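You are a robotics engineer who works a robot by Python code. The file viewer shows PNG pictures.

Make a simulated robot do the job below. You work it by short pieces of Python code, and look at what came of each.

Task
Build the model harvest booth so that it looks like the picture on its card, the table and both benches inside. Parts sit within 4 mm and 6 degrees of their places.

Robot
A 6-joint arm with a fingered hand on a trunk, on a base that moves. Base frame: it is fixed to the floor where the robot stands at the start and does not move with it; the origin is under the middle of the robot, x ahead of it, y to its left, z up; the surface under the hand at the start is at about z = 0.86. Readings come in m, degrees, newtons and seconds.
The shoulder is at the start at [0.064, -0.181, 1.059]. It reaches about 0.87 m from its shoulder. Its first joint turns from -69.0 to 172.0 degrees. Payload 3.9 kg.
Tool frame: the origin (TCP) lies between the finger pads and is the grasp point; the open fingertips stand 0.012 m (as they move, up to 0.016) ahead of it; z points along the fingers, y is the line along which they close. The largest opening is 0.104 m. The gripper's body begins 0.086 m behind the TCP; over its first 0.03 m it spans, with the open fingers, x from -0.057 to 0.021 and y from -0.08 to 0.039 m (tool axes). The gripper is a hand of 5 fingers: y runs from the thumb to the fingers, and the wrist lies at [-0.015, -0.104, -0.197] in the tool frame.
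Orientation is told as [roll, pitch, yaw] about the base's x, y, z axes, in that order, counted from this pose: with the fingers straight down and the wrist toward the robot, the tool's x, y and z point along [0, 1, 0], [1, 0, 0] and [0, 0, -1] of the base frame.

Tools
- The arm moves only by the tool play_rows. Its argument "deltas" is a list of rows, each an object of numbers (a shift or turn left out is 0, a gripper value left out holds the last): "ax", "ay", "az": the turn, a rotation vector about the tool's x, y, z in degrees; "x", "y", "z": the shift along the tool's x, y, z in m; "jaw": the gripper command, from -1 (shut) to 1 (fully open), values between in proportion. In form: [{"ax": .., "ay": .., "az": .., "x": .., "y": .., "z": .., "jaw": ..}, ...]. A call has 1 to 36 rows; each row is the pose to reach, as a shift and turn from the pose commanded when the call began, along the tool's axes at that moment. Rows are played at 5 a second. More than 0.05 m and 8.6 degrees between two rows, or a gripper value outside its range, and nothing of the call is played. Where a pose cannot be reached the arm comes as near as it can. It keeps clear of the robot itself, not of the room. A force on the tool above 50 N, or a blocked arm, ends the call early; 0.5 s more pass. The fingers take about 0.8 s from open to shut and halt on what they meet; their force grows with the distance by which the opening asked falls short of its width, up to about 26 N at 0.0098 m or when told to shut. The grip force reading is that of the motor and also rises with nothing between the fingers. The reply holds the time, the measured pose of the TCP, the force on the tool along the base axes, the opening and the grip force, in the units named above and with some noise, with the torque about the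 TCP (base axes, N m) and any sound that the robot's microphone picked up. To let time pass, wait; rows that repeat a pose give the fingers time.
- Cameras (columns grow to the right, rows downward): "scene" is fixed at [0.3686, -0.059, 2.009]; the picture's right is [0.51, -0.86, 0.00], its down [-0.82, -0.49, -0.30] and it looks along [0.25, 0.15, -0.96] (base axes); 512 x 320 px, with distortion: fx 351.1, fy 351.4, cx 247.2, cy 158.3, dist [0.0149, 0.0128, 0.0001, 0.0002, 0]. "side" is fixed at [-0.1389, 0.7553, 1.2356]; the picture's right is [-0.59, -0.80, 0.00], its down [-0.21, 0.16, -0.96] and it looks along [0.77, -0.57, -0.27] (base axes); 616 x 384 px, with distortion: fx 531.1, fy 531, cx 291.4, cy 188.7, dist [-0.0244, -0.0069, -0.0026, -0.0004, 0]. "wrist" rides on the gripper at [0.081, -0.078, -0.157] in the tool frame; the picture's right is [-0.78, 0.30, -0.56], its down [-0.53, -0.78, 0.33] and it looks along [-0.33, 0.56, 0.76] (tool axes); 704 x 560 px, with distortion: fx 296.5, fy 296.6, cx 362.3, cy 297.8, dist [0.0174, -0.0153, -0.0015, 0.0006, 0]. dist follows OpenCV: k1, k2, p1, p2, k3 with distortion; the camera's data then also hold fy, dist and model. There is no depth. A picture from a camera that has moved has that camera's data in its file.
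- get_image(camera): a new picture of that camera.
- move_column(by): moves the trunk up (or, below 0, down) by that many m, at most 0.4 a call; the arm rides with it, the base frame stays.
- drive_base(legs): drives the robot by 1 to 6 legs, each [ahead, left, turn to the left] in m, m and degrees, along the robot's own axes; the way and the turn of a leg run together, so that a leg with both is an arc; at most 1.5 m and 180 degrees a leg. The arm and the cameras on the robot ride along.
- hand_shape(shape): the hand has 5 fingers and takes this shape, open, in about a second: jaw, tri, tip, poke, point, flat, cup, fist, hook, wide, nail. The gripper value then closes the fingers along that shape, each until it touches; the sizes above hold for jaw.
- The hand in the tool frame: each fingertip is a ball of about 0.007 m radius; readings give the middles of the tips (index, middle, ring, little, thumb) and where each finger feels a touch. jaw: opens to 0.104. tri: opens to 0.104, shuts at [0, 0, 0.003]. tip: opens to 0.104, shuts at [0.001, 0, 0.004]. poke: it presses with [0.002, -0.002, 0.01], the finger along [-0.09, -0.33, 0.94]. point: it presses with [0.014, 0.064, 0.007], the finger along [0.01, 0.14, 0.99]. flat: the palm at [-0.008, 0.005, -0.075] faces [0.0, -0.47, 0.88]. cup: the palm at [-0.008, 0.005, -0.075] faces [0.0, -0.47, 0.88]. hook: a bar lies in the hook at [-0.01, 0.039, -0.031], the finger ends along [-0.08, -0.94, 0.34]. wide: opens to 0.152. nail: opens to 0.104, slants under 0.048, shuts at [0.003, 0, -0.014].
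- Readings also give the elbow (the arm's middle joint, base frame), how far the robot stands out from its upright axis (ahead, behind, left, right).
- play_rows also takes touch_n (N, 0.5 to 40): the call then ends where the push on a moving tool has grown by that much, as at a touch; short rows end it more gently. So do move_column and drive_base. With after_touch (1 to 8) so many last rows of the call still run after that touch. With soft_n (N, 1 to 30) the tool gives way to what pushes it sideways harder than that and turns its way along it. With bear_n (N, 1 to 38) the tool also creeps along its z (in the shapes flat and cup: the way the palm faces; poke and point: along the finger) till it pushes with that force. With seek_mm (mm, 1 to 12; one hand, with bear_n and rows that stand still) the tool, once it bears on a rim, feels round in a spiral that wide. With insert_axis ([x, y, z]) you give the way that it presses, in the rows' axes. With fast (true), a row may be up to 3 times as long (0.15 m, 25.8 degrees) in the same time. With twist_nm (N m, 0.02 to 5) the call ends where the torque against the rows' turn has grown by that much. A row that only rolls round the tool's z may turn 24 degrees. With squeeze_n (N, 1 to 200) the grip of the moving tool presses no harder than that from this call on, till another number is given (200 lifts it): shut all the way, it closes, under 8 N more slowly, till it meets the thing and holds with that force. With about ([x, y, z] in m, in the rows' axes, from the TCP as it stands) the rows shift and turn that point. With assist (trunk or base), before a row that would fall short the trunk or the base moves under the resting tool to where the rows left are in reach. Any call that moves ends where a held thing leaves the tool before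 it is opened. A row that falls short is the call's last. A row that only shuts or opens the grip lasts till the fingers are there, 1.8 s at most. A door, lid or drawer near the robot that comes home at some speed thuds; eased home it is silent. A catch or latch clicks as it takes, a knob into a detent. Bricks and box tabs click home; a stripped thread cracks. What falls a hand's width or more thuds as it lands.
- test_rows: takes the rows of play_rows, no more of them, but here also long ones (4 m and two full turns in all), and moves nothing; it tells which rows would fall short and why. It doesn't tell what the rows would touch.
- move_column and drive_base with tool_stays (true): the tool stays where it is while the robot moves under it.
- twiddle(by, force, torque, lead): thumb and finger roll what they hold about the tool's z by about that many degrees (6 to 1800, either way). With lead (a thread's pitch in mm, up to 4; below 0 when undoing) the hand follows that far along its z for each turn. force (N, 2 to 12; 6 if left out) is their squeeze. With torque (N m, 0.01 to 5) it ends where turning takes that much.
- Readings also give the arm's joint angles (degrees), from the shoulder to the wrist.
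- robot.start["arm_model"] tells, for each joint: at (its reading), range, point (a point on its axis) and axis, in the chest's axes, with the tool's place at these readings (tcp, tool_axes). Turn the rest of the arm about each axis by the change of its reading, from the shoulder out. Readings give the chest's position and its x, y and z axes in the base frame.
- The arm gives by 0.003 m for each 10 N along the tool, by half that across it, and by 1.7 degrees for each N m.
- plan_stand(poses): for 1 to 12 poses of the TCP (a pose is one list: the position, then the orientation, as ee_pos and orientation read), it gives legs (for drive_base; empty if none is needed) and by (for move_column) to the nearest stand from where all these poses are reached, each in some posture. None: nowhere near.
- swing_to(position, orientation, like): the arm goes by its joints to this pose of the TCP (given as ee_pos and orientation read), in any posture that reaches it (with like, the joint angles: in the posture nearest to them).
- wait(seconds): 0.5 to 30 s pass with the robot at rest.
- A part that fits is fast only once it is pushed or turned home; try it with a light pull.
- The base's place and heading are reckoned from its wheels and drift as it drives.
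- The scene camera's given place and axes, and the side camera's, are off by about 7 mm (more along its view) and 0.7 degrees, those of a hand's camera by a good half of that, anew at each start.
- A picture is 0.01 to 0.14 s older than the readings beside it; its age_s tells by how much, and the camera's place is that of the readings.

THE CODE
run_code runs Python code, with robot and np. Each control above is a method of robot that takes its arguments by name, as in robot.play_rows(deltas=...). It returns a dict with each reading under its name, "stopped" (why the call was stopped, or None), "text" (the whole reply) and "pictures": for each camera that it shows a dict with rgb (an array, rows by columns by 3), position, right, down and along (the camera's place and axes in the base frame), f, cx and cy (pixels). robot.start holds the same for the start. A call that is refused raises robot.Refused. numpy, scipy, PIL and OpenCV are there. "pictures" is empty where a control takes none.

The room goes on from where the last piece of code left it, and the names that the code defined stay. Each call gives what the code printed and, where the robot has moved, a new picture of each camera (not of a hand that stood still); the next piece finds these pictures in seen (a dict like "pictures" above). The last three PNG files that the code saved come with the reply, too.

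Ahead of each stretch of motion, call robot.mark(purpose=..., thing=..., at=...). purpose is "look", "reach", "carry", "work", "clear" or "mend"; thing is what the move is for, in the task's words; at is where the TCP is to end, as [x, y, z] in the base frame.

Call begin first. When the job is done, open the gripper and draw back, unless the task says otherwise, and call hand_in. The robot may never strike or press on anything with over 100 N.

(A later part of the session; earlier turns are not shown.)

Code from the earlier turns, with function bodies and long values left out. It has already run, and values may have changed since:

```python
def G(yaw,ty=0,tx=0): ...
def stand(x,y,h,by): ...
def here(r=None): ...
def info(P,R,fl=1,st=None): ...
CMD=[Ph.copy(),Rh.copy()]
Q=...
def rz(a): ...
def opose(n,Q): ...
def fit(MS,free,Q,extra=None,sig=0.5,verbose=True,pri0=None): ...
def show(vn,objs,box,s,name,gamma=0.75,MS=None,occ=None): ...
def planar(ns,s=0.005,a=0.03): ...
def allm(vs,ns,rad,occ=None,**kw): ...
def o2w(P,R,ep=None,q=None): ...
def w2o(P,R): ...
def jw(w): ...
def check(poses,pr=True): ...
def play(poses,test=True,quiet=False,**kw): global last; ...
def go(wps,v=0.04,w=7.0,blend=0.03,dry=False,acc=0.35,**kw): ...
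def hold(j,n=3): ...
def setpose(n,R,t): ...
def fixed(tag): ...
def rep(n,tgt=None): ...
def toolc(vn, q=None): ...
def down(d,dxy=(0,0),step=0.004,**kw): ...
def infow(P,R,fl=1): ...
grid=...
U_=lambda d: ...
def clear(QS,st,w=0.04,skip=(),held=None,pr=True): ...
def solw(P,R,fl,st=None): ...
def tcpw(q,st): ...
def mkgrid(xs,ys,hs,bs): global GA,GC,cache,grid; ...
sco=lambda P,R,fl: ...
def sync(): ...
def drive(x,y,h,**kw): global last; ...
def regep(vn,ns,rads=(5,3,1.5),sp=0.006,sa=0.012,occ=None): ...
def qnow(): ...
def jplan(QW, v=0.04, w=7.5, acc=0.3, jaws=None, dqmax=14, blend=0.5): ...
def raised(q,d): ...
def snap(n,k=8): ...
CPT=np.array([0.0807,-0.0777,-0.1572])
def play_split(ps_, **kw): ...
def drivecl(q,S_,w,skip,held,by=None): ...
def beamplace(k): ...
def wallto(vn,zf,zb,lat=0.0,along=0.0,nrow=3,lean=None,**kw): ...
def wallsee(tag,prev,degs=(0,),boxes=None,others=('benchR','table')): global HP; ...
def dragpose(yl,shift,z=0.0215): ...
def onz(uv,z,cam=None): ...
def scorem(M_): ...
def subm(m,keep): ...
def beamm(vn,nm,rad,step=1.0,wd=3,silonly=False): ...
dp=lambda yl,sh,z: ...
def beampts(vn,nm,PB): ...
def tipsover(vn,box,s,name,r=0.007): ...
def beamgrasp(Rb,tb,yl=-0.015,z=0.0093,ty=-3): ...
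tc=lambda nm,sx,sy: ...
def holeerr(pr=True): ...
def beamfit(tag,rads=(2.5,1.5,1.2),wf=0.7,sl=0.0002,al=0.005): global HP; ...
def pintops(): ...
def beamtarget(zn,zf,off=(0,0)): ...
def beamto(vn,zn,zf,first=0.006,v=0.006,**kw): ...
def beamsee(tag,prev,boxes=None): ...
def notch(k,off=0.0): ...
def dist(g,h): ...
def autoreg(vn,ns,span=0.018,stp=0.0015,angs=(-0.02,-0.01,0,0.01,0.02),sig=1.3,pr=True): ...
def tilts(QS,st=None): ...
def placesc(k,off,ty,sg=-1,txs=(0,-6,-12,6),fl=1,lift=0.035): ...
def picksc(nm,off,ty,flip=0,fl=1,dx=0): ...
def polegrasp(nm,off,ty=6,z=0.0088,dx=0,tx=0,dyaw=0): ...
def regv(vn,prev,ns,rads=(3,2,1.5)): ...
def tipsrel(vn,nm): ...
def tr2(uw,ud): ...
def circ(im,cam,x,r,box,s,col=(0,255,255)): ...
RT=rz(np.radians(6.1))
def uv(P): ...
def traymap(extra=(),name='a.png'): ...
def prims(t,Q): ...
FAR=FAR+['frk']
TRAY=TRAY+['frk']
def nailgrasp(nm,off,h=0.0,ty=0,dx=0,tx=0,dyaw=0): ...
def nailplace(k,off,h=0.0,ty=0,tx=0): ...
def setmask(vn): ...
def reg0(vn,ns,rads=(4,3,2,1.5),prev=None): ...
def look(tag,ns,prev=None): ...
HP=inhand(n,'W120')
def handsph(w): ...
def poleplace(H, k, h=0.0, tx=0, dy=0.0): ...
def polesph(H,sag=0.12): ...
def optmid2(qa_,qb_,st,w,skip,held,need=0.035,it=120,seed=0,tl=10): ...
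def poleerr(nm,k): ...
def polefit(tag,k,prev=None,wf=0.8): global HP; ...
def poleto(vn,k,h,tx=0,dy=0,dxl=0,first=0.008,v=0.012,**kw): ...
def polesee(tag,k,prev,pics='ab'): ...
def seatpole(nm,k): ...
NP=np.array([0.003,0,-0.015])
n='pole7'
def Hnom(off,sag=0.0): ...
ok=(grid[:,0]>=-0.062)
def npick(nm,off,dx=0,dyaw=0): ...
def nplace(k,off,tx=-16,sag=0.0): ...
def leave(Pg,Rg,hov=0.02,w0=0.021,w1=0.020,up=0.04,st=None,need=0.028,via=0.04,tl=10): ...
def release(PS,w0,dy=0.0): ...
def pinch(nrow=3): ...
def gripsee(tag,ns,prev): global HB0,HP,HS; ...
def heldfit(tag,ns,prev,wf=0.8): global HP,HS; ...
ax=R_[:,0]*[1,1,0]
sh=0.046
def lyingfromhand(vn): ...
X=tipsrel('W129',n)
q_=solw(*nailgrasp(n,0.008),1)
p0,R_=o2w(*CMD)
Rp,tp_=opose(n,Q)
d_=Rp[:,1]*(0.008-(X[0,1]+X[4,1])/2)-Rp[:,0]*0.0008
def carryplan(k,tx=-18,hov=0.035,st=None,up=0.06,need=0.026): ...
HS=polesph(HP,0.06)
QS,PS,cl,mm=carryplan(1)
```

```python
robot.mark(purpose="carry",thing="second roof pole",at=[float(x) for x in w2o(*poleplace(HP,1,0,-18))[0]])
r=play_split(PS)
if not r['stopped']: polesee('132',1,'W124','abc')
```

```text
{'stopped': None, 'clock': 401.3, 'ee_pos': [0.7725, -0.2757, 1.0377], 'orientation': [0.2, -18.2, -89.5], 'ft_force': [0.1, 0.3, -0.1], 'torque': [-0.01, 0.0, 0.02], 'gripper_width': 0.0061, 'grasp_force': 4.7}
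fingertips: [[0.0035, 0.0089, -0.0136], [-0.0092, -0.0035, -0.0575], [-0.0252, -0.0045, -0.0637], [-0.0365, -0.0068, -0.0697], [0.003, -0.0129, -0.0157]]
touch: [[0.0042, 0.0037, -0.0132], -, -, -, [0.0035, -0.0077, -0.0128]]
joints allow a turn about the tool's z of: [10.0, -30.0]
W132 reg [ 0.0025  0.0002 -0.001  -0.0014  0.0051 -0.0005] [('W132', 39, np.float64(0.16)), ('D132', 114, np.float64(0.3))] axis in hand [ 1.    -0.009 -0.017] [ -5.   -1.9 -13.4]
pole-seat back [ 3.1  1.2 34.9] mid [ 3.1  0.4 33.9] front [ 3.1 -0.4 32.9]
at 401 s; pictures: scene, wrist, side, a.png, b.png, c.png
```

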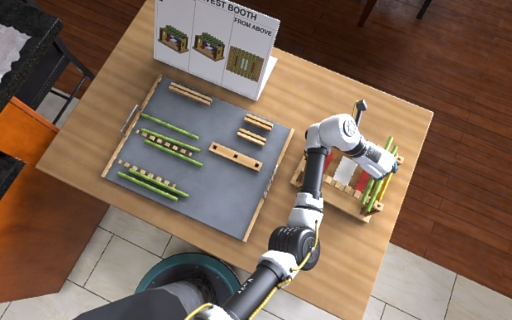

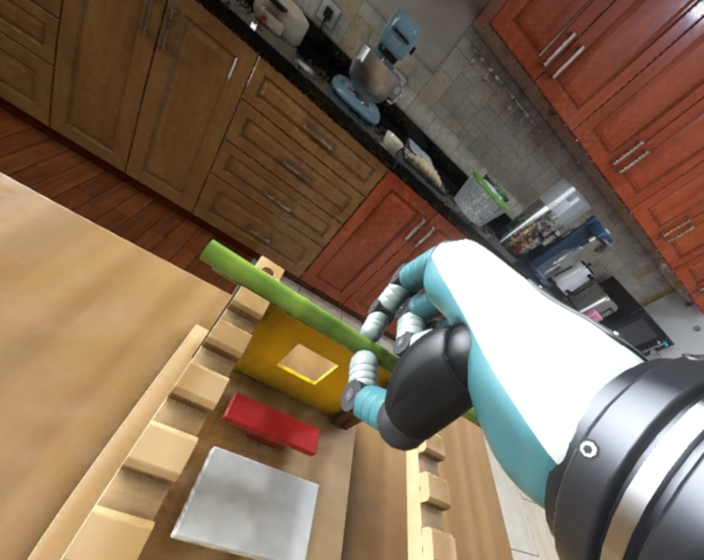

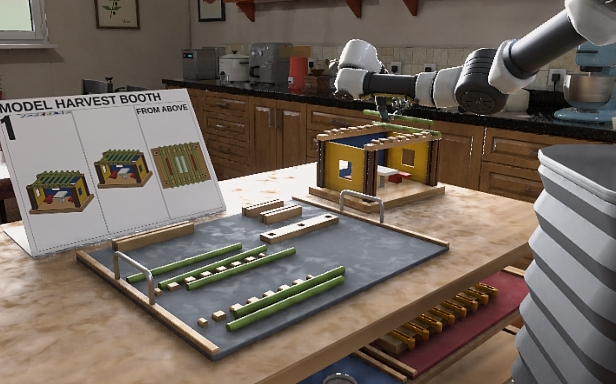

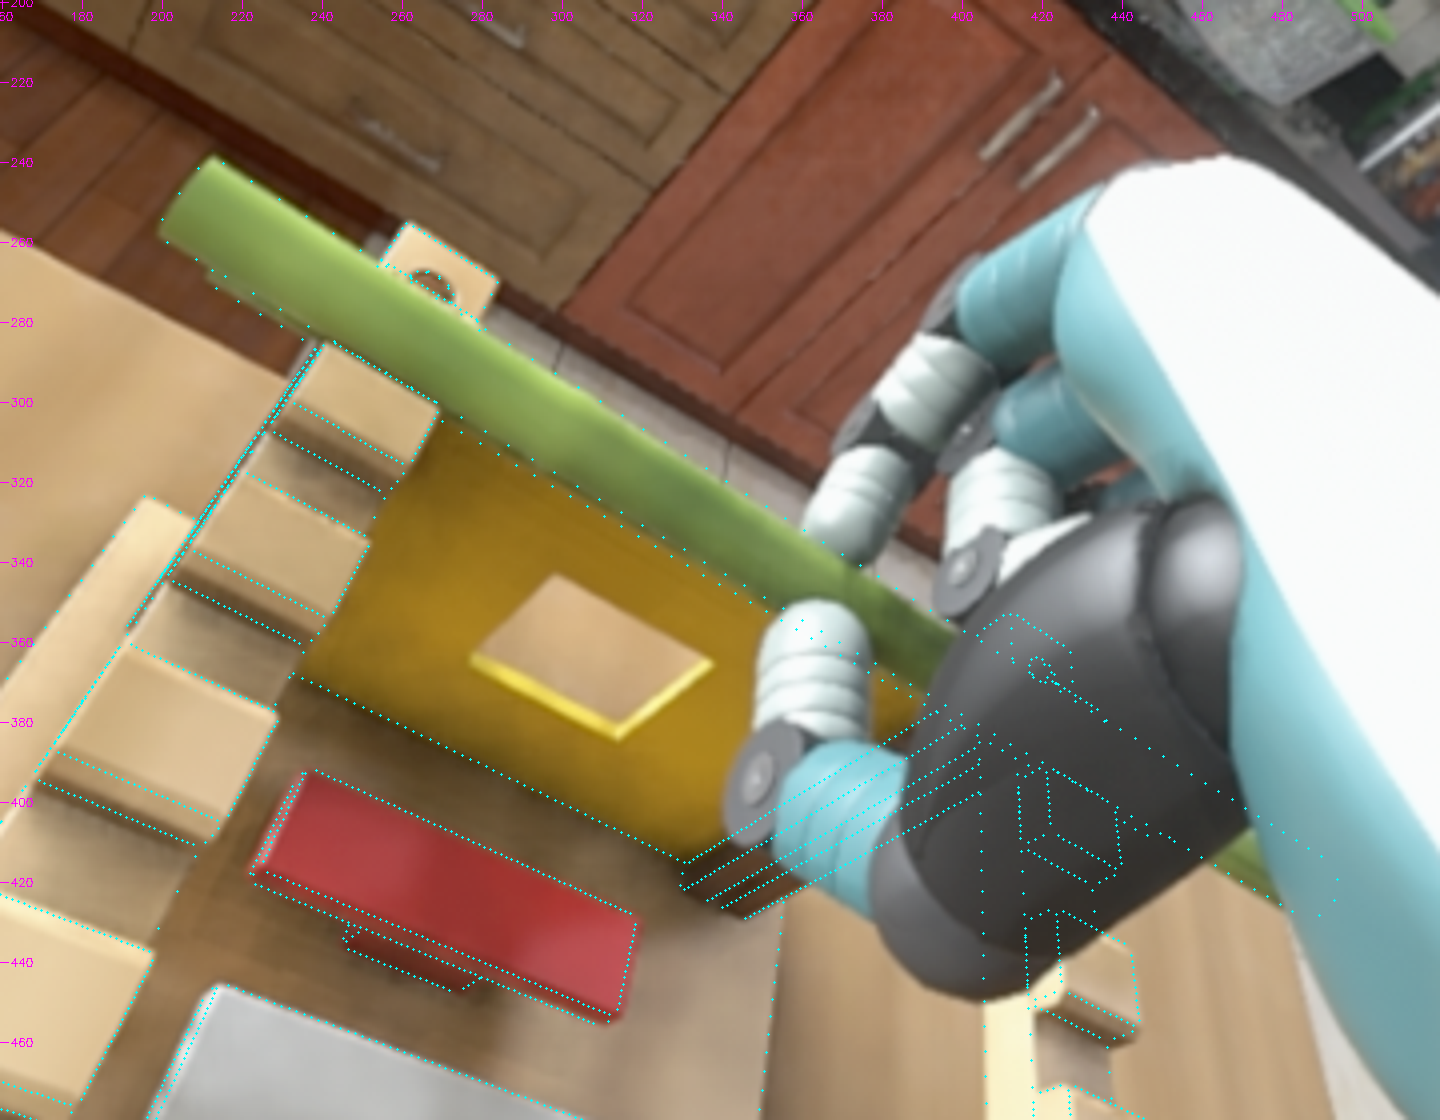

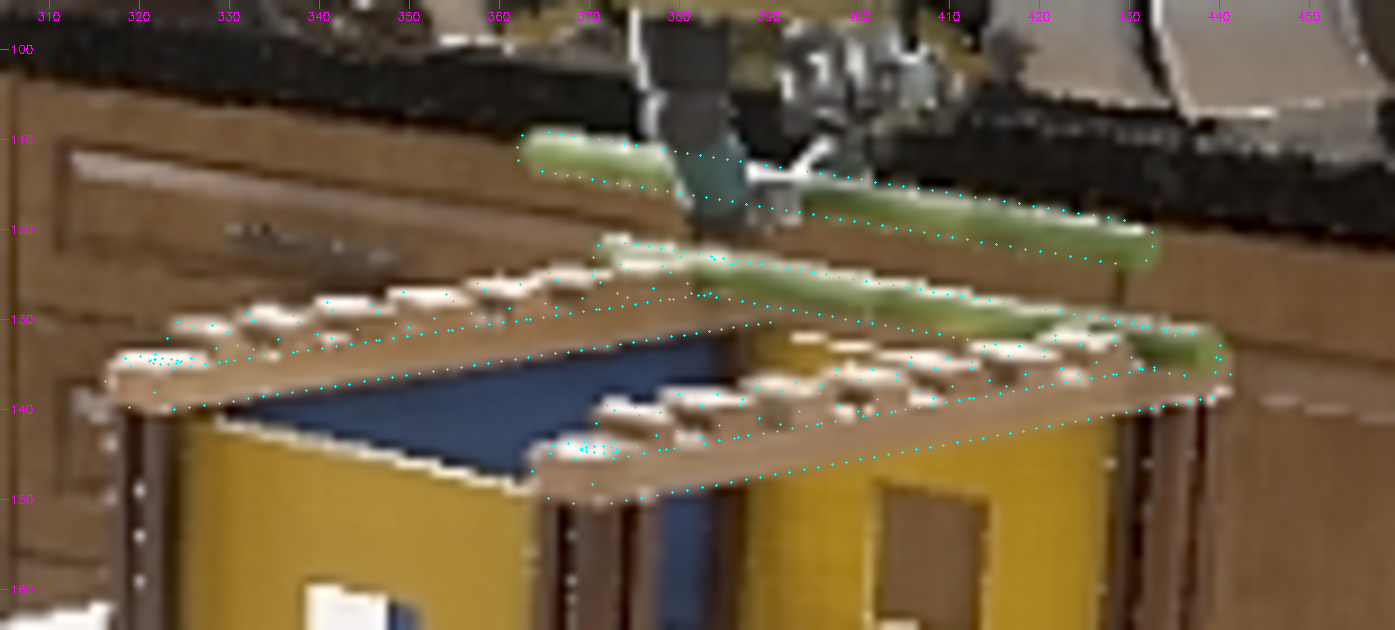

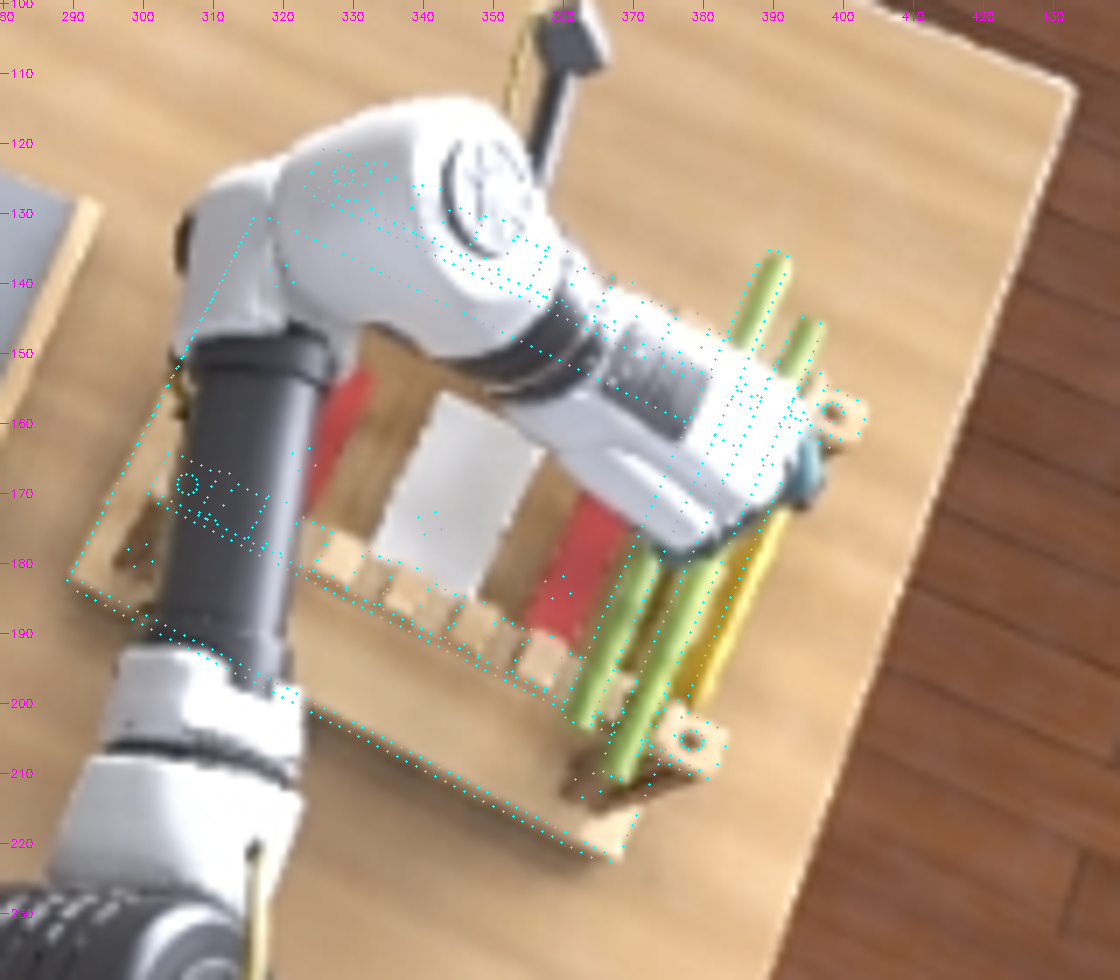

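```python
r=poleto('W132',1,0.003,tx=-18,dxl=0.002,dy=0.0003,first=0.012,touch_n=2)
print(r.get('touch'))
polesee('133',1,'W132','abc')
```

```text
move [ -1.35  -0.13 -30.98] [ 0.32  0.73 -0.57]
rows 5 margin 12 slack 0.025 elbow z 1.156 max dq 2 err 0.0000 end q [ 29.  51.   0.  43. -11. -99. 100.]
{'stopped': None, 'clock': 403.6, 'ee_pos': [0.7714, -0.2754, 1.0068], 'orientation': [-0.8, -17.8, -89.7], 'ft_force': [0.4, 0.3, 0.1], 'torque': [-0.01, 0.01, -0.01], 'gripper_width': 0.006, 'grasp_force': 4.9}
fingertips: [[0.0035, 0.0089, -0.0136], [-0.0092, -0.0035, -0.0575], [-0.0252, -0.0045, -0.0637], [-0.0365, -0.0068, -0.0697], [0.003, -0.0129, -0.0157]]
touch: [[0.0034, 0.0051, -0.0135], -, -, -, [0.0035, -0.0076, -0.013]]
joints allow a turn about the tool's z of: [10.0, -30.0]
[[0.0034, 0.0051, -0.0135], None, None, None, [0.0035, -0.0076, -0.013]]
W133 reg [ 0.0015 -0.0007 -0.0012  0.0039  0.0039 -0.0016] [('W133', 57, np.float64(0.32)), ('D133', 95, np.float64(0.31))] axis in hand [ 0.999 -0.012 -0.03 ] [ -5.1  -2.  -12.8]
pole-seat back [ 1.1 -0.1  2.3] mid [ 1.1 -0.8  1.7] front [ 1.2 -1.5  1.1]
at 404 s; pictures: scene, wrist, side, a.png, b.png, c.png
```

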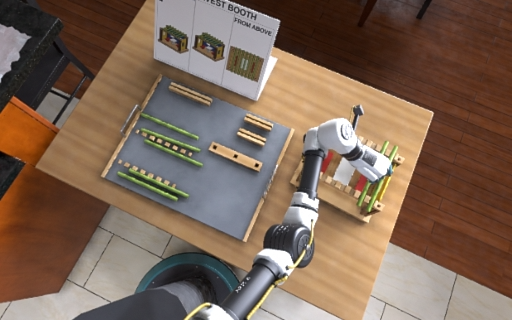

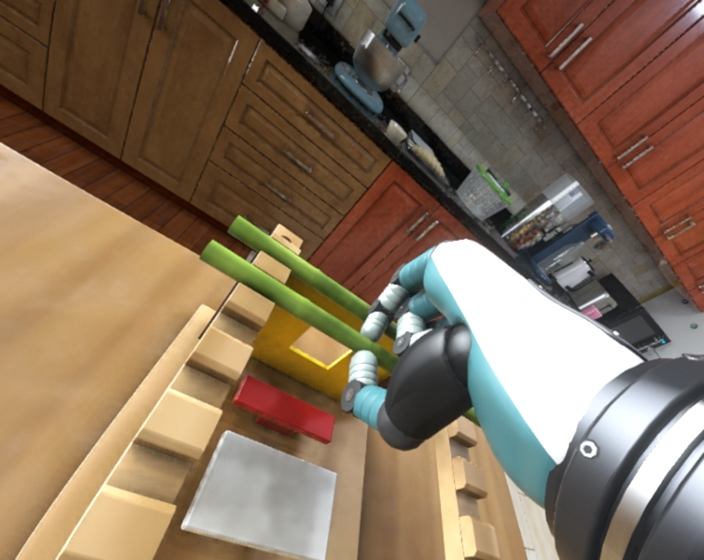

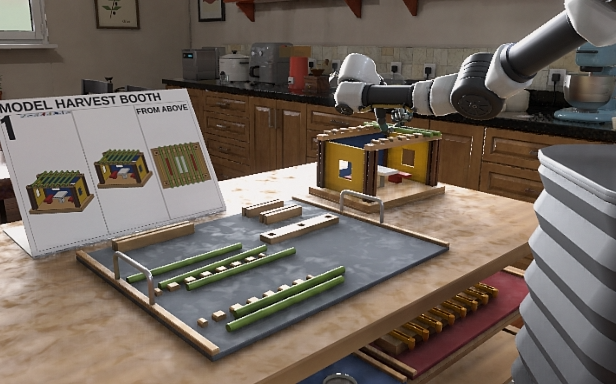

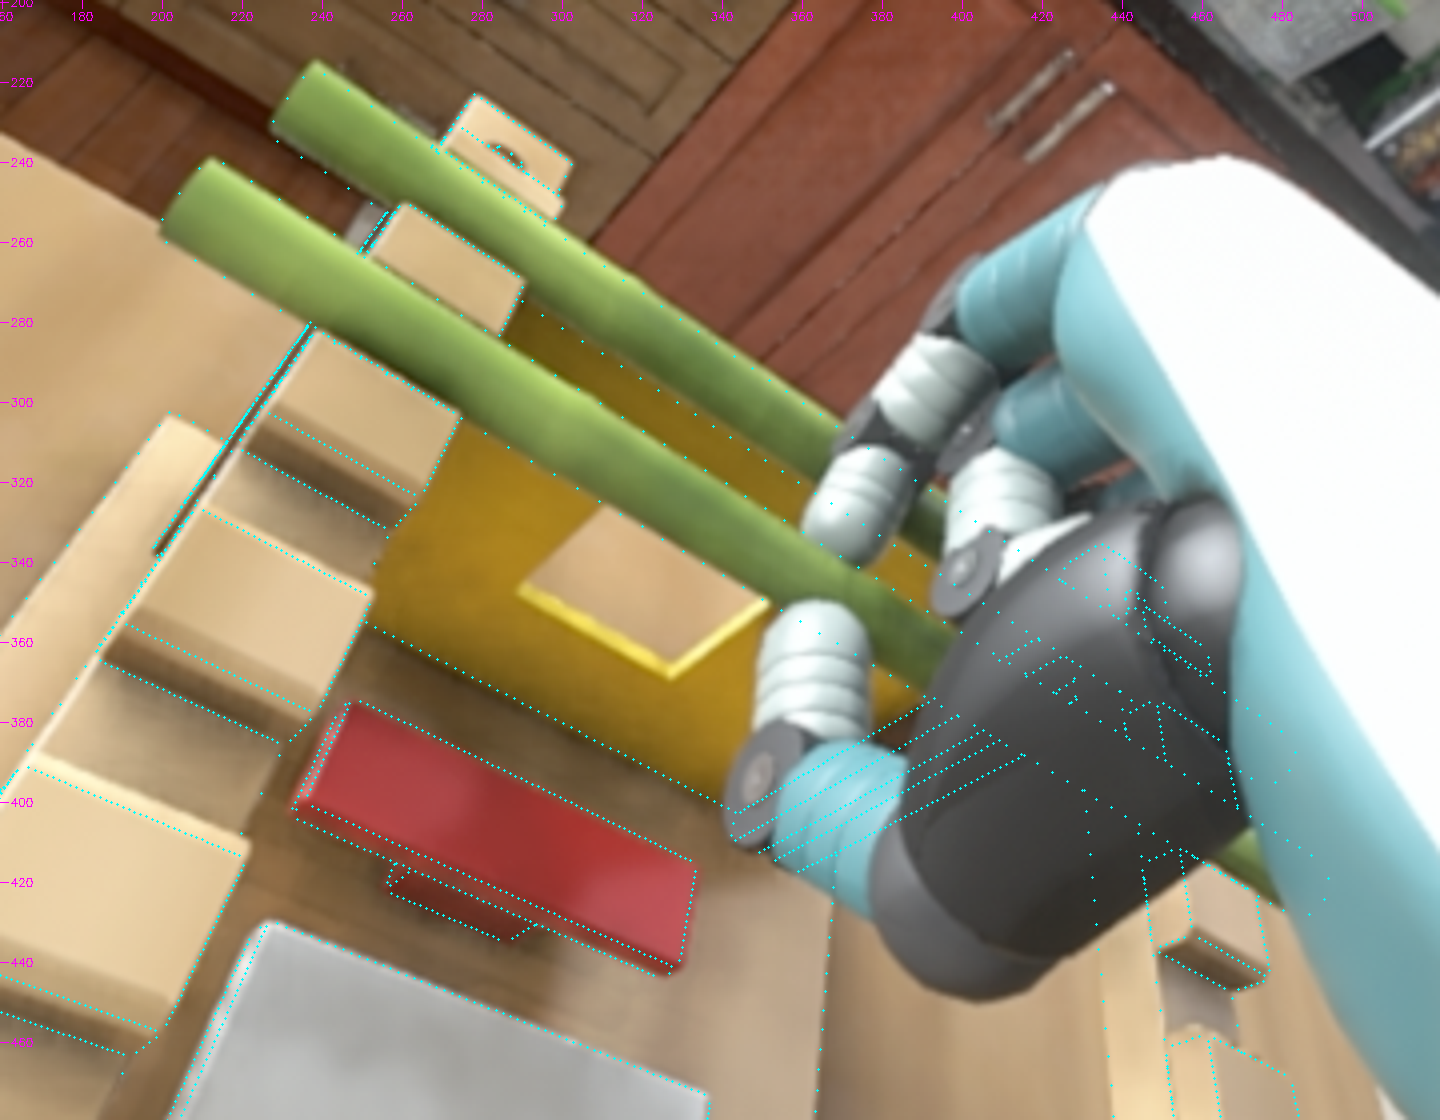

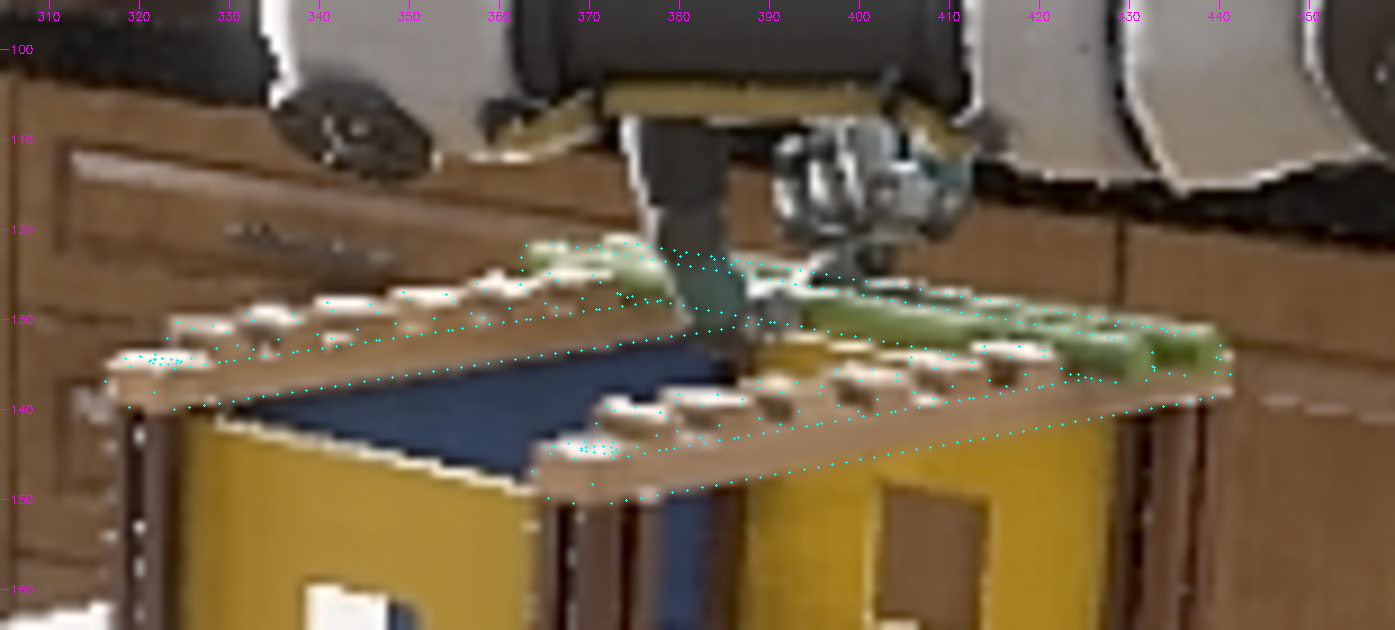

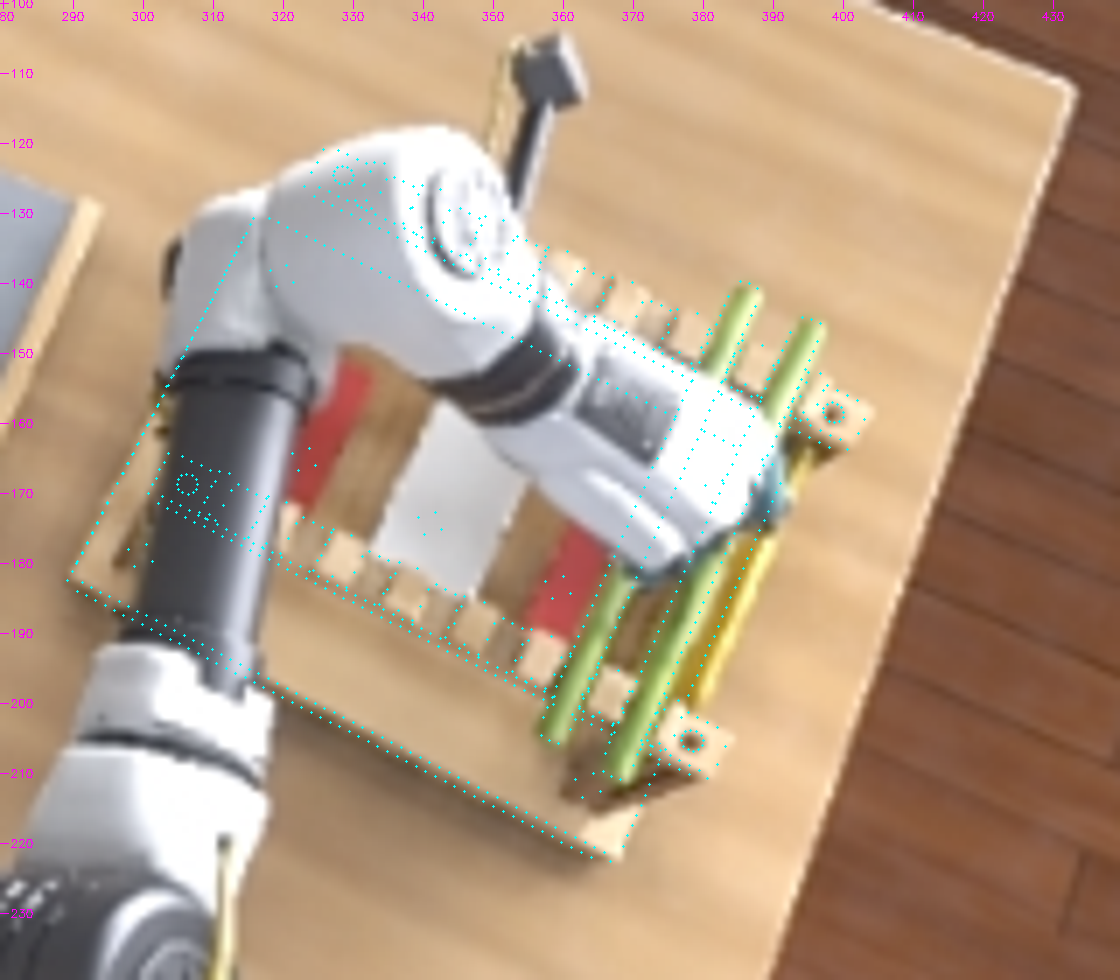

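```python
def xy(u,v): return RT@np.array([u,v,0])
def nailat(u,v,yaw=6.1,h=0):
    R_=G(yaw); P=xy(u,v); P[2]=Q['zt']+0.0075+h; return P-R_@NP,R_
def nsc(P,R,lift=0.04): return np.where(ok,np.minimum(sco(P,R,1),sco(P+U_(lift),R,1)),-99)
mkgrid(np.arange(0,0.061,0.005),np.arange(0.06,0.281,0.01),np.arange(44,70,1.0),[0.25]); ok=(grid[:,0]>=-0.062); print(len(grid))
OFFS=(-0.015,-0.008,0,0.008,0.015)
def nplacef(k,offs=OFFS,txs=(-16,-20)):
    A=np.array([np.max([nplace(k,o,tx) for tx in txs],0) for o in offs]); return A.max(0),np.array(offs)[A.argmax(0)]
p3=npick('pole3',-0.012); l2=nplacef(2,(-0.012,))[0]
p4=np.min([nsc(*nailat(0.629,0.204,9.2)),nsc(*nailat(0.604,0.094,2)),nsc(*nailat(0.612,0.2,1))],0); l3,o3=nplacef(3)
p5=npick('pole5',0); l4,o4=nplacef(4)
p2=np.min([nsc(*nailat(0.4725,0.174)),nsc(*nailat(0.4725,0.078))],0); l5,o5=nplacef(5); l6,o6=nplacef(6,(-0.006,)); p1=npick('pole1',-0.006)
for nm,L in (('3,4,5',[p3,l2,p4,l3,p5,l4]),('3,4',[p3,l2,p4,l3]),('4,5',[p4,l3,p5,l4]),('3,4,5,2',[p3,l2,p4,l3,p5,l4,p2,l5]),('5,2',[p5,l4,p2,l5]),('2',[p2,l5])):
    s_=np.min(L,0)
    for j in np.argsort(-s_)[:3]: print(nm,grid[j].round(3),[round(x[j],1) for x in (p3,l2,p4,l3,p5,l4,p2,l5,p1,l6)],o3[j],o4[j],o5[j])
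```

```text
7774
3,4,5 [ 0.001  0.14  55.     0.25 ] [np.float64(12.0), np.float64(14.4), np.float64(19.5), np.float64(14.0), np.float64(19.1), np.float64(12.4), np.float64(0.7), np.float64(10.5), np.float64(-16.9), np.float64(6.6)] -0.008 0.0 0.0
3,4,5 [-0.004  0.14  55.     0.25 ] [np.float64(12.9), np.float64(13.1), np.float64(20.2), np.float64(13.8), np.float64(19.7), np.float64(11.9), np.float64(1.8), np.float64(10.1), np.float64(-15.6), np.float64(8.4)] -0.015 -0.008 0.0
3,4,5 [ 0.    0.15 54.    0.25] [np.float64(11.8), np.float64(13.3), np.float64(19.6), np.float64(14.2), np.float64(18.8), np.float64(12.1), np.float64(1.2), np.float64(10.9), np.float64(-17.3), np.float64(8.3)] -0.015 -0.008 0.0
3,4 [-0.007  0.12  57.     0.25 ] [np.float64(14.1), np.float64(13.7), np.float64(21.0), np.float64(13.4), np.float64(21.0), np.float64(10.7), np.float64(2.1), np.float64(9.9), np.float64(-13.4), np.float64(6.9)] -0.008 0.0 0.0
3,4 [-0.007  0.12  56.     0.25 ] [np.float64(13.4), np.float64(13.8), np.float64(20.2), np.float64(13.4), np.float64(20.2), np.float64(10.6), np.float64(1.1), np.float64(9.6), np.float64(-14.3), np.float64(7.8)] -0.008 -0.008 0.0
3,4 [-0.011  0.11  58.     0.25 ] [np.float64(15.2), np.float64(13.2), np.float64(21.8), np.float64(13.2), np.float64(22.0), np.float64(9.9), np.float64(2.9), np.float64(9.9), np.float64(-11.6), np.float64(7.1)] -0.008 -0.008 0.0
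4,5 [ 0.014  0.21  51.     0.25 ] [np.float64(11.0), np.float64(10.2), np.float64(20.5), np.float64(15.3), np.float64(17.4), np.float64(15.8), np.float64(-99.0), np.float64(13.0), np.float64(-20.9), np.float64(10.0)] -0.015 -0.008 0.0
4,5 [ 0.02  0.2  51.    0.25] [np.float64(9.2), np.float64(12.6), np.float64(18.6), np.float64(15.6), np.float64(16.1), np.float64(15.2), np.float64(-99.0), np.float64(12.3), np.float64(-23.3), np.float64(7.4)] -0.008 0.0 0.008
4,5 [ 0.019  0.22  50.     0.25 ] [np.float64(10.3), np.float64(9.7), np.float64(20.1), np.float64(15.1), np.float64(16.6), np.float64(15.8), np.float64(-99.0), np.float64(13.4), np.float64(-22.1), np.float64(10.3)] -0.015 -0.008 0.0
3,4,5,2 [-0.029  0.09  63.     0.25 ] [np.float64(21.2), np.float64(9.1), np.float64(27.2), np.float64(11.5), np.float64(18.6), np.float64(11.5), np.float64(9.9), np.float64(9.3), np.float64(-3.6), np.float64(8.1)] -0.015 -0.015 -0.008
3,4,5,2 [-0.025  0.1   62.     0.25 ] [np.float64(20.1), np.float64(8.9), np.float64(26.5), np.float64(11.1), np.float64(21.4), np.float64(12.1), np.float64(9.1), np.float64(9.1), np.float64(-5.1), np.float64(7.9)] -0.008 -0.008 -0.008
3,4,5,2 [-0.029  0.09  62.     0.25 ] [np.float64(20.4), np.float64(8.4), np.float64(26.5), np.float64(11.0), np.float64(17.2), np.float64(10.4), np.float64(8.8), np.float64(8.9), np.float64(-4.4), np.float64(6.7)] -0.015 -0.015 -0.008
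5,2 [-0.024  0.09  64.     0.25 ] [np.float64(21.2), np.float64(-99.0), np.float64(26.7), np.float64(9.6), np.float64(21.6), np.float64(10.6), np.float64(10.0), np.float64(9.9), np.float64(-3.8), np.float64(6.4)] 0.0 -0.008 0.0
5,2 [-0.023  0.07  67.     0.25 ] [np.float64(22.7), np.float64(-99.0), np.float64(23.0), np.float64(7.1), np.float64(20.4), np.float64(10.6), np.float64(10.8), np.float64(9.7), np.float64(-1.7), np.float64(4.1)] 0.008 0.008 0.008
5,2 [-0.013  0.07  68.     0.25 ] [np.float64(21.9), np.float64(-99.0), np.float64(16.4), np.float64(-99.0), np.float64(24.8), np.float64(9.6), np.float64(9.7), np.float64(10.4), np.float64(-2.9), np.float64(2.9)] -0.015 0.015 0.015
2 [-0.017  0.06  69.     0.25 ] [np.float64(23.1), np.float64(-99.0), np.float64(17.3), np.float64(1.8), np.float64(21.9), np.float64(9.5), np.float64(10.7), np.float64(10.1), np.float64(-1.2), np.float64(2.4)] 0.015 0.015 0.015
2 [-0.024  0.09  64.     0.25 ] [np.float64(21.2), np.float64(-99.0), np.float64(26.7), np.float64(9.6), np.float64(21.6), np.float64(10.6), np.float64(10.0), np.float64(9.9), np.float64(-3.8), np.float64(6.4)] 0.0 -0.008 0.0
2 [-0.023  0.07  67.     0.25 ] [np.float64(22.7), np.float64(-99.0), np.float64(23.0), np.float64(7.1), np.float64(20.4), np.float64(10.6), np.float64(10.8), np.float64(9.7), np.float64(-1.7), np.float64(4.1)] 0.008 0.008 0.008
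at 404 s; pictures: none, as the robot has not moved
```

```python
def handsph(w):
    a=(w-0.022)/2
    S=[('thumb',(0.002,-0.0188-a,-0.0155),0.0075),('thumb',(0.001,-0.030-a,-0.0177),0.0085),('thumb',(0,-0.0417-a,-0.0198),0.0095),('thumb',(-0.001,-0.043-a,-0.036),0.0095),('thumb',(-0.002,-0.045-a,-0.052),0.012),('thumb',(0,-0.045,-0.085),0.024)]
    S+=[('fing',(0.0025,0.0179+a,-0.0143),0.007),('fing',(0.0025,0.0236+a,-0.0175),0.0073),('fing',(0.003,0.0294+a,-0.0205),0.008),('fing',(0.0035,0.036+a,-0.031),0.008),('fing',(0.004,0.0434+a*0.8,-0.0408),0.009),('fing',(0.005,0.026,-0.075),0.014)]
    S+=[('mid',(-0.009,0.0005,-0.0343),0.0078),('mid',(-0.011,0.014,-0.034),0.0085),('mid',(-0.0125,0.029,-0.0335),0.0098)]
    S+=[('ring',(-0.026,0.0,-0.041),0.0085),('ring',(-0.03,0.026,-0.0365),0.0095),('ring',(-0.042,0.018,-0.05),0.01),('ring',(-0.043,0.02,-0.075),0.014),('palm',(-0.016,-0.005,-0.10),0.04),('palm',(-0.016,-0.04,-0.12),0.04),('cam',CPT,0.026),('cam',(0.04,-0.08,-0.16),0.015)]
    return S
seatpole('pole7',1); PLACED=['pole6','pole7']; FAR.remove('pole7'); TRAY.remove('pole7')
n='pole3'; S_=(-0.003,0.138,55.2); st_=stand(*S_,0.25)
gapv=uv(opose('combA',Q)[1])[1]-0.06; off3=gapv-uv(opose(n,Q)[1])[1]; print(gapv,off3)
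Pg,Rg=nailgrasp(n,off3+0.0005,dx=-0.001); print(clear([solw(Pg,Rg,1,st_)],st_,0.019,skip=('tray','tabletop',n),pr=False))
QS,PS,cl,mm=leave(Pg,Rg,hov=0.045,w0=0.0195,st=st_,via=0.0)
print(np.array([tcpw(q,here())[0] for q in QS]).round(3)); drivecl(QS[-1],S_,0.02,(),None)
```

```text
0.26248882355629055 -0.011374644552378244
{'thumb': (0.025, 'combA', 0), 'fing': (-0.001, 'pole4', 0), 'mid': (0.006, 'pole4', 0), 'ring': (0.011, 'pole4', 0), 'palm': (0.046, 'combA', 0), 'cam': (0.115, 'pole2', 0), 'elbow': (0.205, 'pole1', 0), 'forearm': (0.102, 'pole1', 0), 'wrist': (0.093, 'pole2', 0)}
  mid [ 28.  31.   0.  77. -14. -96.  59.] [ 0.565  0.032 11.988  7.954 17.66 ]
  clear {'thumb': (0.03, 'yelN', 2), 'fing': (0.031, 'beam1', 3)}
rows 17 margin 12 slack 0.028 elbow z 1.008 max dq 5 err 0.0000 end q [ 11.  10.   0.  97. -18. -84.  49.]
[18. 17. 16. 14. 13. 12. 11. 11. 10.  9.  8.  7.  6.  4.  2.  1.  0.]
[[ 0.777 -0.26   1.021]
 [ 0.779 -0.249  1.041]
 [ 0.784 -0.219  1.039]
 [ 0.789 -0.184  1.034]
 [ 0.791 -0.149  1.03 ]
 [ 0.791 -0.113  1.026]
 [ 0.789 -0.077  1.022]
 [ 0.784 -0.041  1.017]
 [ 0.775 -0.005  1.011]
 [ 0.763  0.031  1.004]
 [ 0.746  0.068  0.993]
 [ 0.723  0.102  0.979]
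 [ 0.697  0.131  0.962]
 [ 0.666  0.154  0.941]
 [ 0.637  0.169  0.921]
 [ 0.616  0.176  0.907]
 [ 0.606  0.18   0.9  ]]
  drive {'thumb': (0.034, 'pole3', np.float64(0.36)), 'fing': (0.033, 'frk', np.float64(0.0)), 'mid': (0.048, 'frk', np.float64(0.0))}
at 404 s; pictures: none, as the robot has not moved
```

```python
def release(PS,w0,dz=0.0,dxy=(0,0),dy=0.0012):
    p0,R_=o2w(*CMD); Rp_=rz(Q['plate.a']); p1=p0+Rp_@np.array([dxy[0],dxy[1],-dz]); s=Rp_[:,1]*dy
    r=play([(*w2o(p1,R_),None),(*w2o(p1,R_),jw(w0)),(*w2o(p1+s,R_),jw(w0))],quiet=True)
    print(r['stopped'],r['gripper_width'],r.get('touch'),r['ft_force'])
    if r['stopped'] or r['gripper_width']<w0-0.003: return r
    return play_split([(*w2o(p1+s+U_(0.007),R_),None)]+PS)
robot.mark(purpose="clear",thing="second roof pole",at=[float(x) for x in CMD[0]+U_(0.04)])
r=release(PS,0.0195,dz=0.001,dxy=(-0.0006,0.0006))
if not r['stopped'] and r['ee_pos'][1]>0:
    robot.mark(purpose="reach",thing="third roof pole",at=[float(x) for x in w2o(Pg,Rg)[0]])
    drive(*S_); sync()
    snap('W134'); fixed('134'); setmask('W134')
    autoreg('W134',TRAY); M_=regep('W134',TRAY,rads=(3,2,1.5))
    show('W134',TRAY,(0,100,520,560),3,'a.png')
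    show('S134',PLACED+['beam1','beam2'],(280,100,440,240),7,'c.png')
```

```text
None 0.0199 None [-0.6, 0.6, -0.1]
{'stopped': None, 'clock': 409.5, 'ee_pos': [0.6066, 0.1641, 0.9024], 'orientation': [0.0, 0.4, -2.3], 'ft_force': [0.4, -0.2, 0.0], 'torque': [-0.01, -0.03, 0.04], 'gripper_width': 0.0199, 'grasp_force': 0.0}
fingertips: [[0.0018, 0.0175, -0.013], [-0.0088, -0.0043, -0.0479], [-0.0248, -0.0072, -0.0563], [-0.0359, -0.008, -0.0619], [0.0024, -0.0181, -0.0153]]
joints allow a turn about the tool's z of: [70.0, -150.0]
drive None [-0.0045, 0.1404, 55.3] [0.5567, 0.3146, 0.902] [0.1, 0.6, 4.8]
autoreg 1219 [ 8.0051  0.      0.0045 -0.01  ] next [ 6.6709  0.0015 -0.0105  0.    ]
W134 epoch 12 [-0.0004  0.0201  0.0201] reg [ 0.      0.     -0.0012 -0.0009 -0.001   0.    ] 833 0.23
at 411 s; pictures: scene, wrist, side, a.png, c.png
```

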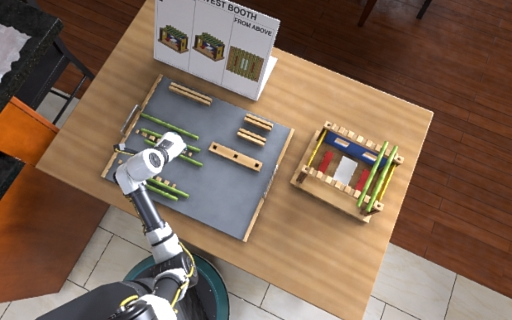

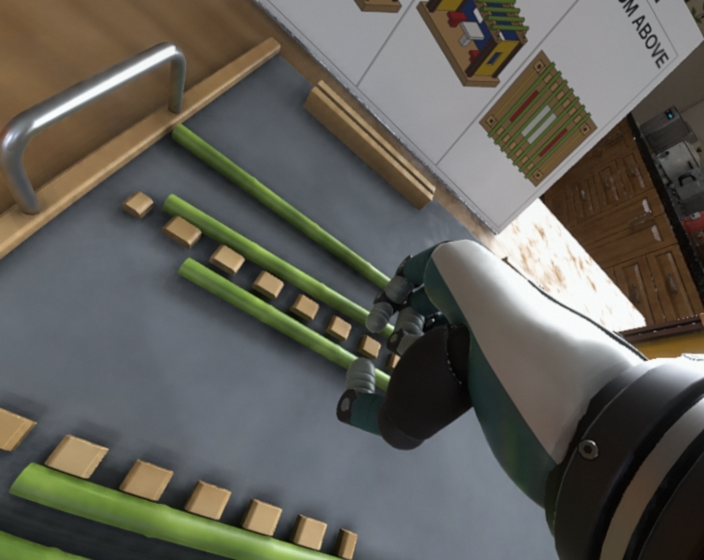

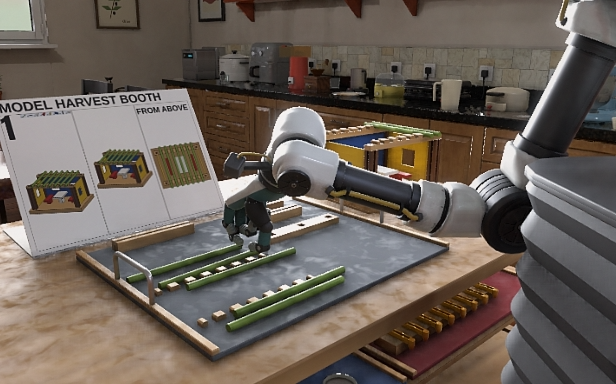

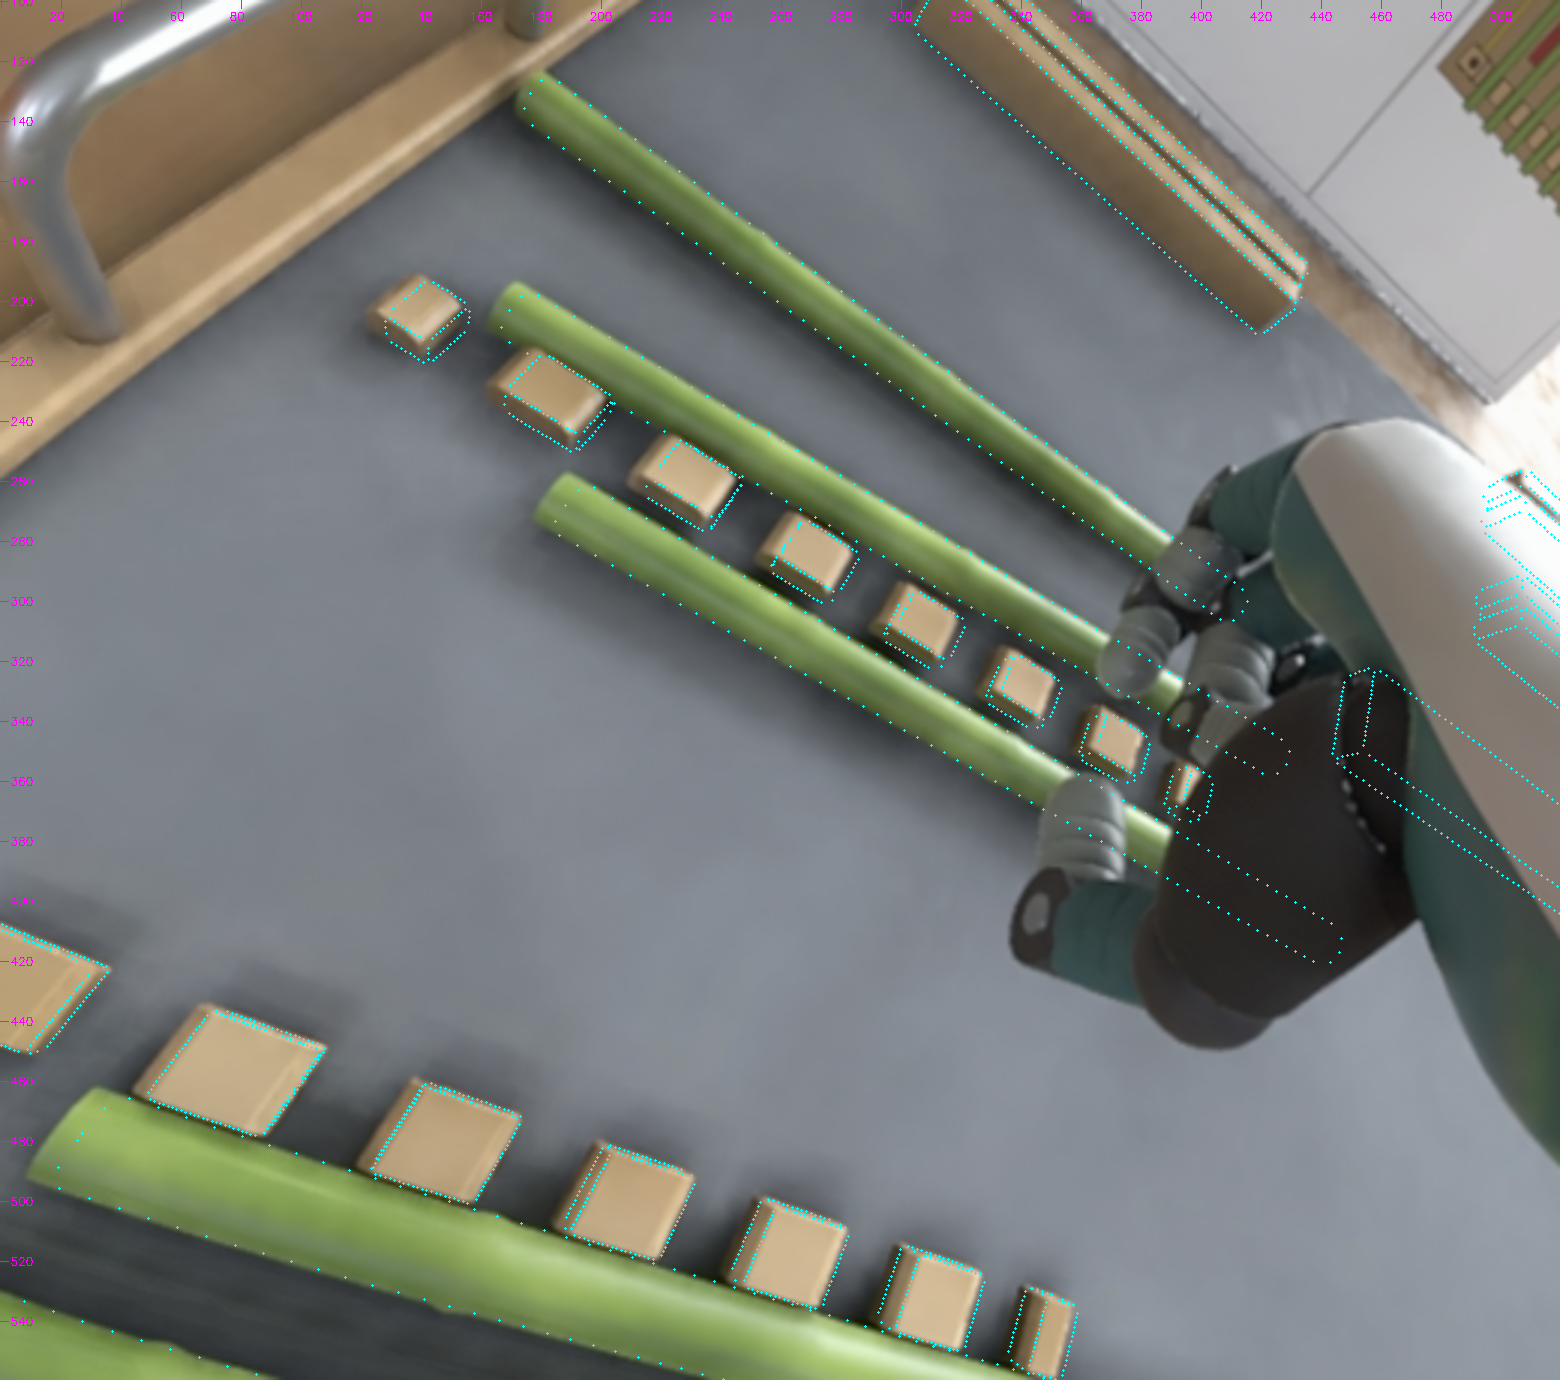

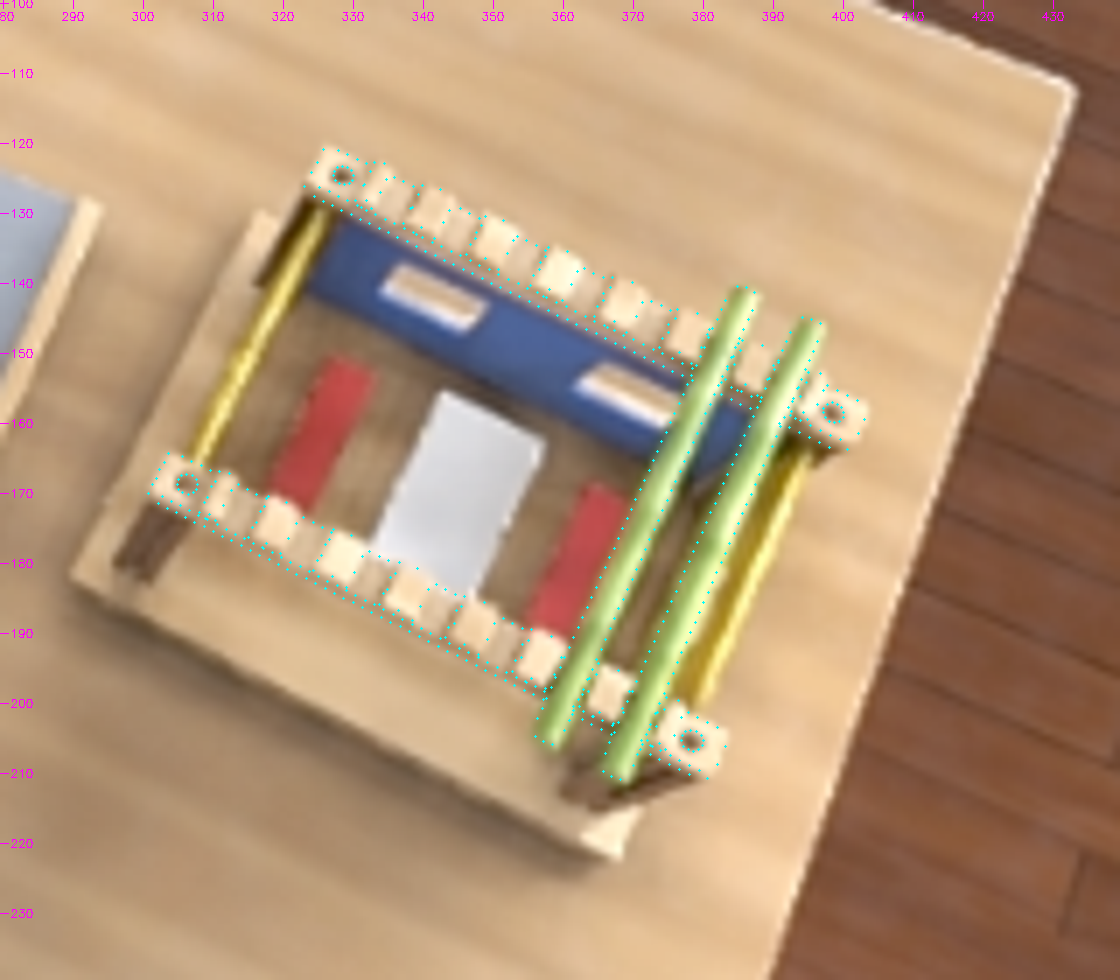

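```python
_prims3=prims
def prims(t,Q):
    if t=='comb':
        c=Q['cC']; h=Q['cH']-c
        P=[('box',(0,(i-2.5)*0.03,h/2),(Q['cW'],Q['cL'],h/2)) for i in range(6)]+[('box',(0,s*(0.105-Q['cL']+Q['cE']),h/2),(Q['cW'],Q['cE'],h/2)) for s in(1,-1)]
        return P+[('box',(0,(i-2.5)*0.03,Q['cH']-c/2),(Q['cW'],Q['cL']-c,c/2)) for i in range(6)]
    return _prims3(t,Q)
Q.update(cC=0.002,cL=0.008,cE=0.004)
Q['combA.y']+=0.002
vs=['W134','W103','W104','W105','W117']
def combm(vs,rad):
    out=[]
    for m in allm(vs,['combA','combB'],rad,step=1.5,occ=['combA','combB','pole1','pole2','pole3','pole4']):
        pi=m['S'][:,0].astype(int); z=m['S'][:,3]
        keep=((pi<6)&((z<-0.9)|(np.abs(m['S'][:,6])>0)))|((pi>=8)&(z>0.9))
        if keep.any(): out.append(subm(m,keep))
    return out
for rad in (3,2,1.5,1.2):
    M_=combm(vs,rad); fit(M_,{**planar(['combA','combB'],0.003,0.01),'cC':0.001,'cL':0.001,'cW':0.001,'cH':0.001},Q,verbose=False)
print({k:round(Q[k]*1000,2) for k in('cC','cL','cW','cH')}); rep('combA'); rep('combB'); print(uv(opose('combA',Q)[1]),uv(opose('combB',Q)[1]))
show('W134',['combA','pole3','pole4'],(230,250,410,390),8,'a.png'); show('W134',['combB','pole2'],(30,420,270,540),6,'b.png')
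```

```text
{'cC': 0.03, 'cL': 7.43, 'cW': 5.97, 'cH': 7.8}
combA [0.5678 0.3869 0.8678] [0.   0.   6.06]
combB [0.4484 0.3743 0.8678] [0.   0.   5.95]
[0.6057 0.3244 0.8678] [0.4856 0.3245 0.8678]
at 411 s; pictures: a.png, b.png
```

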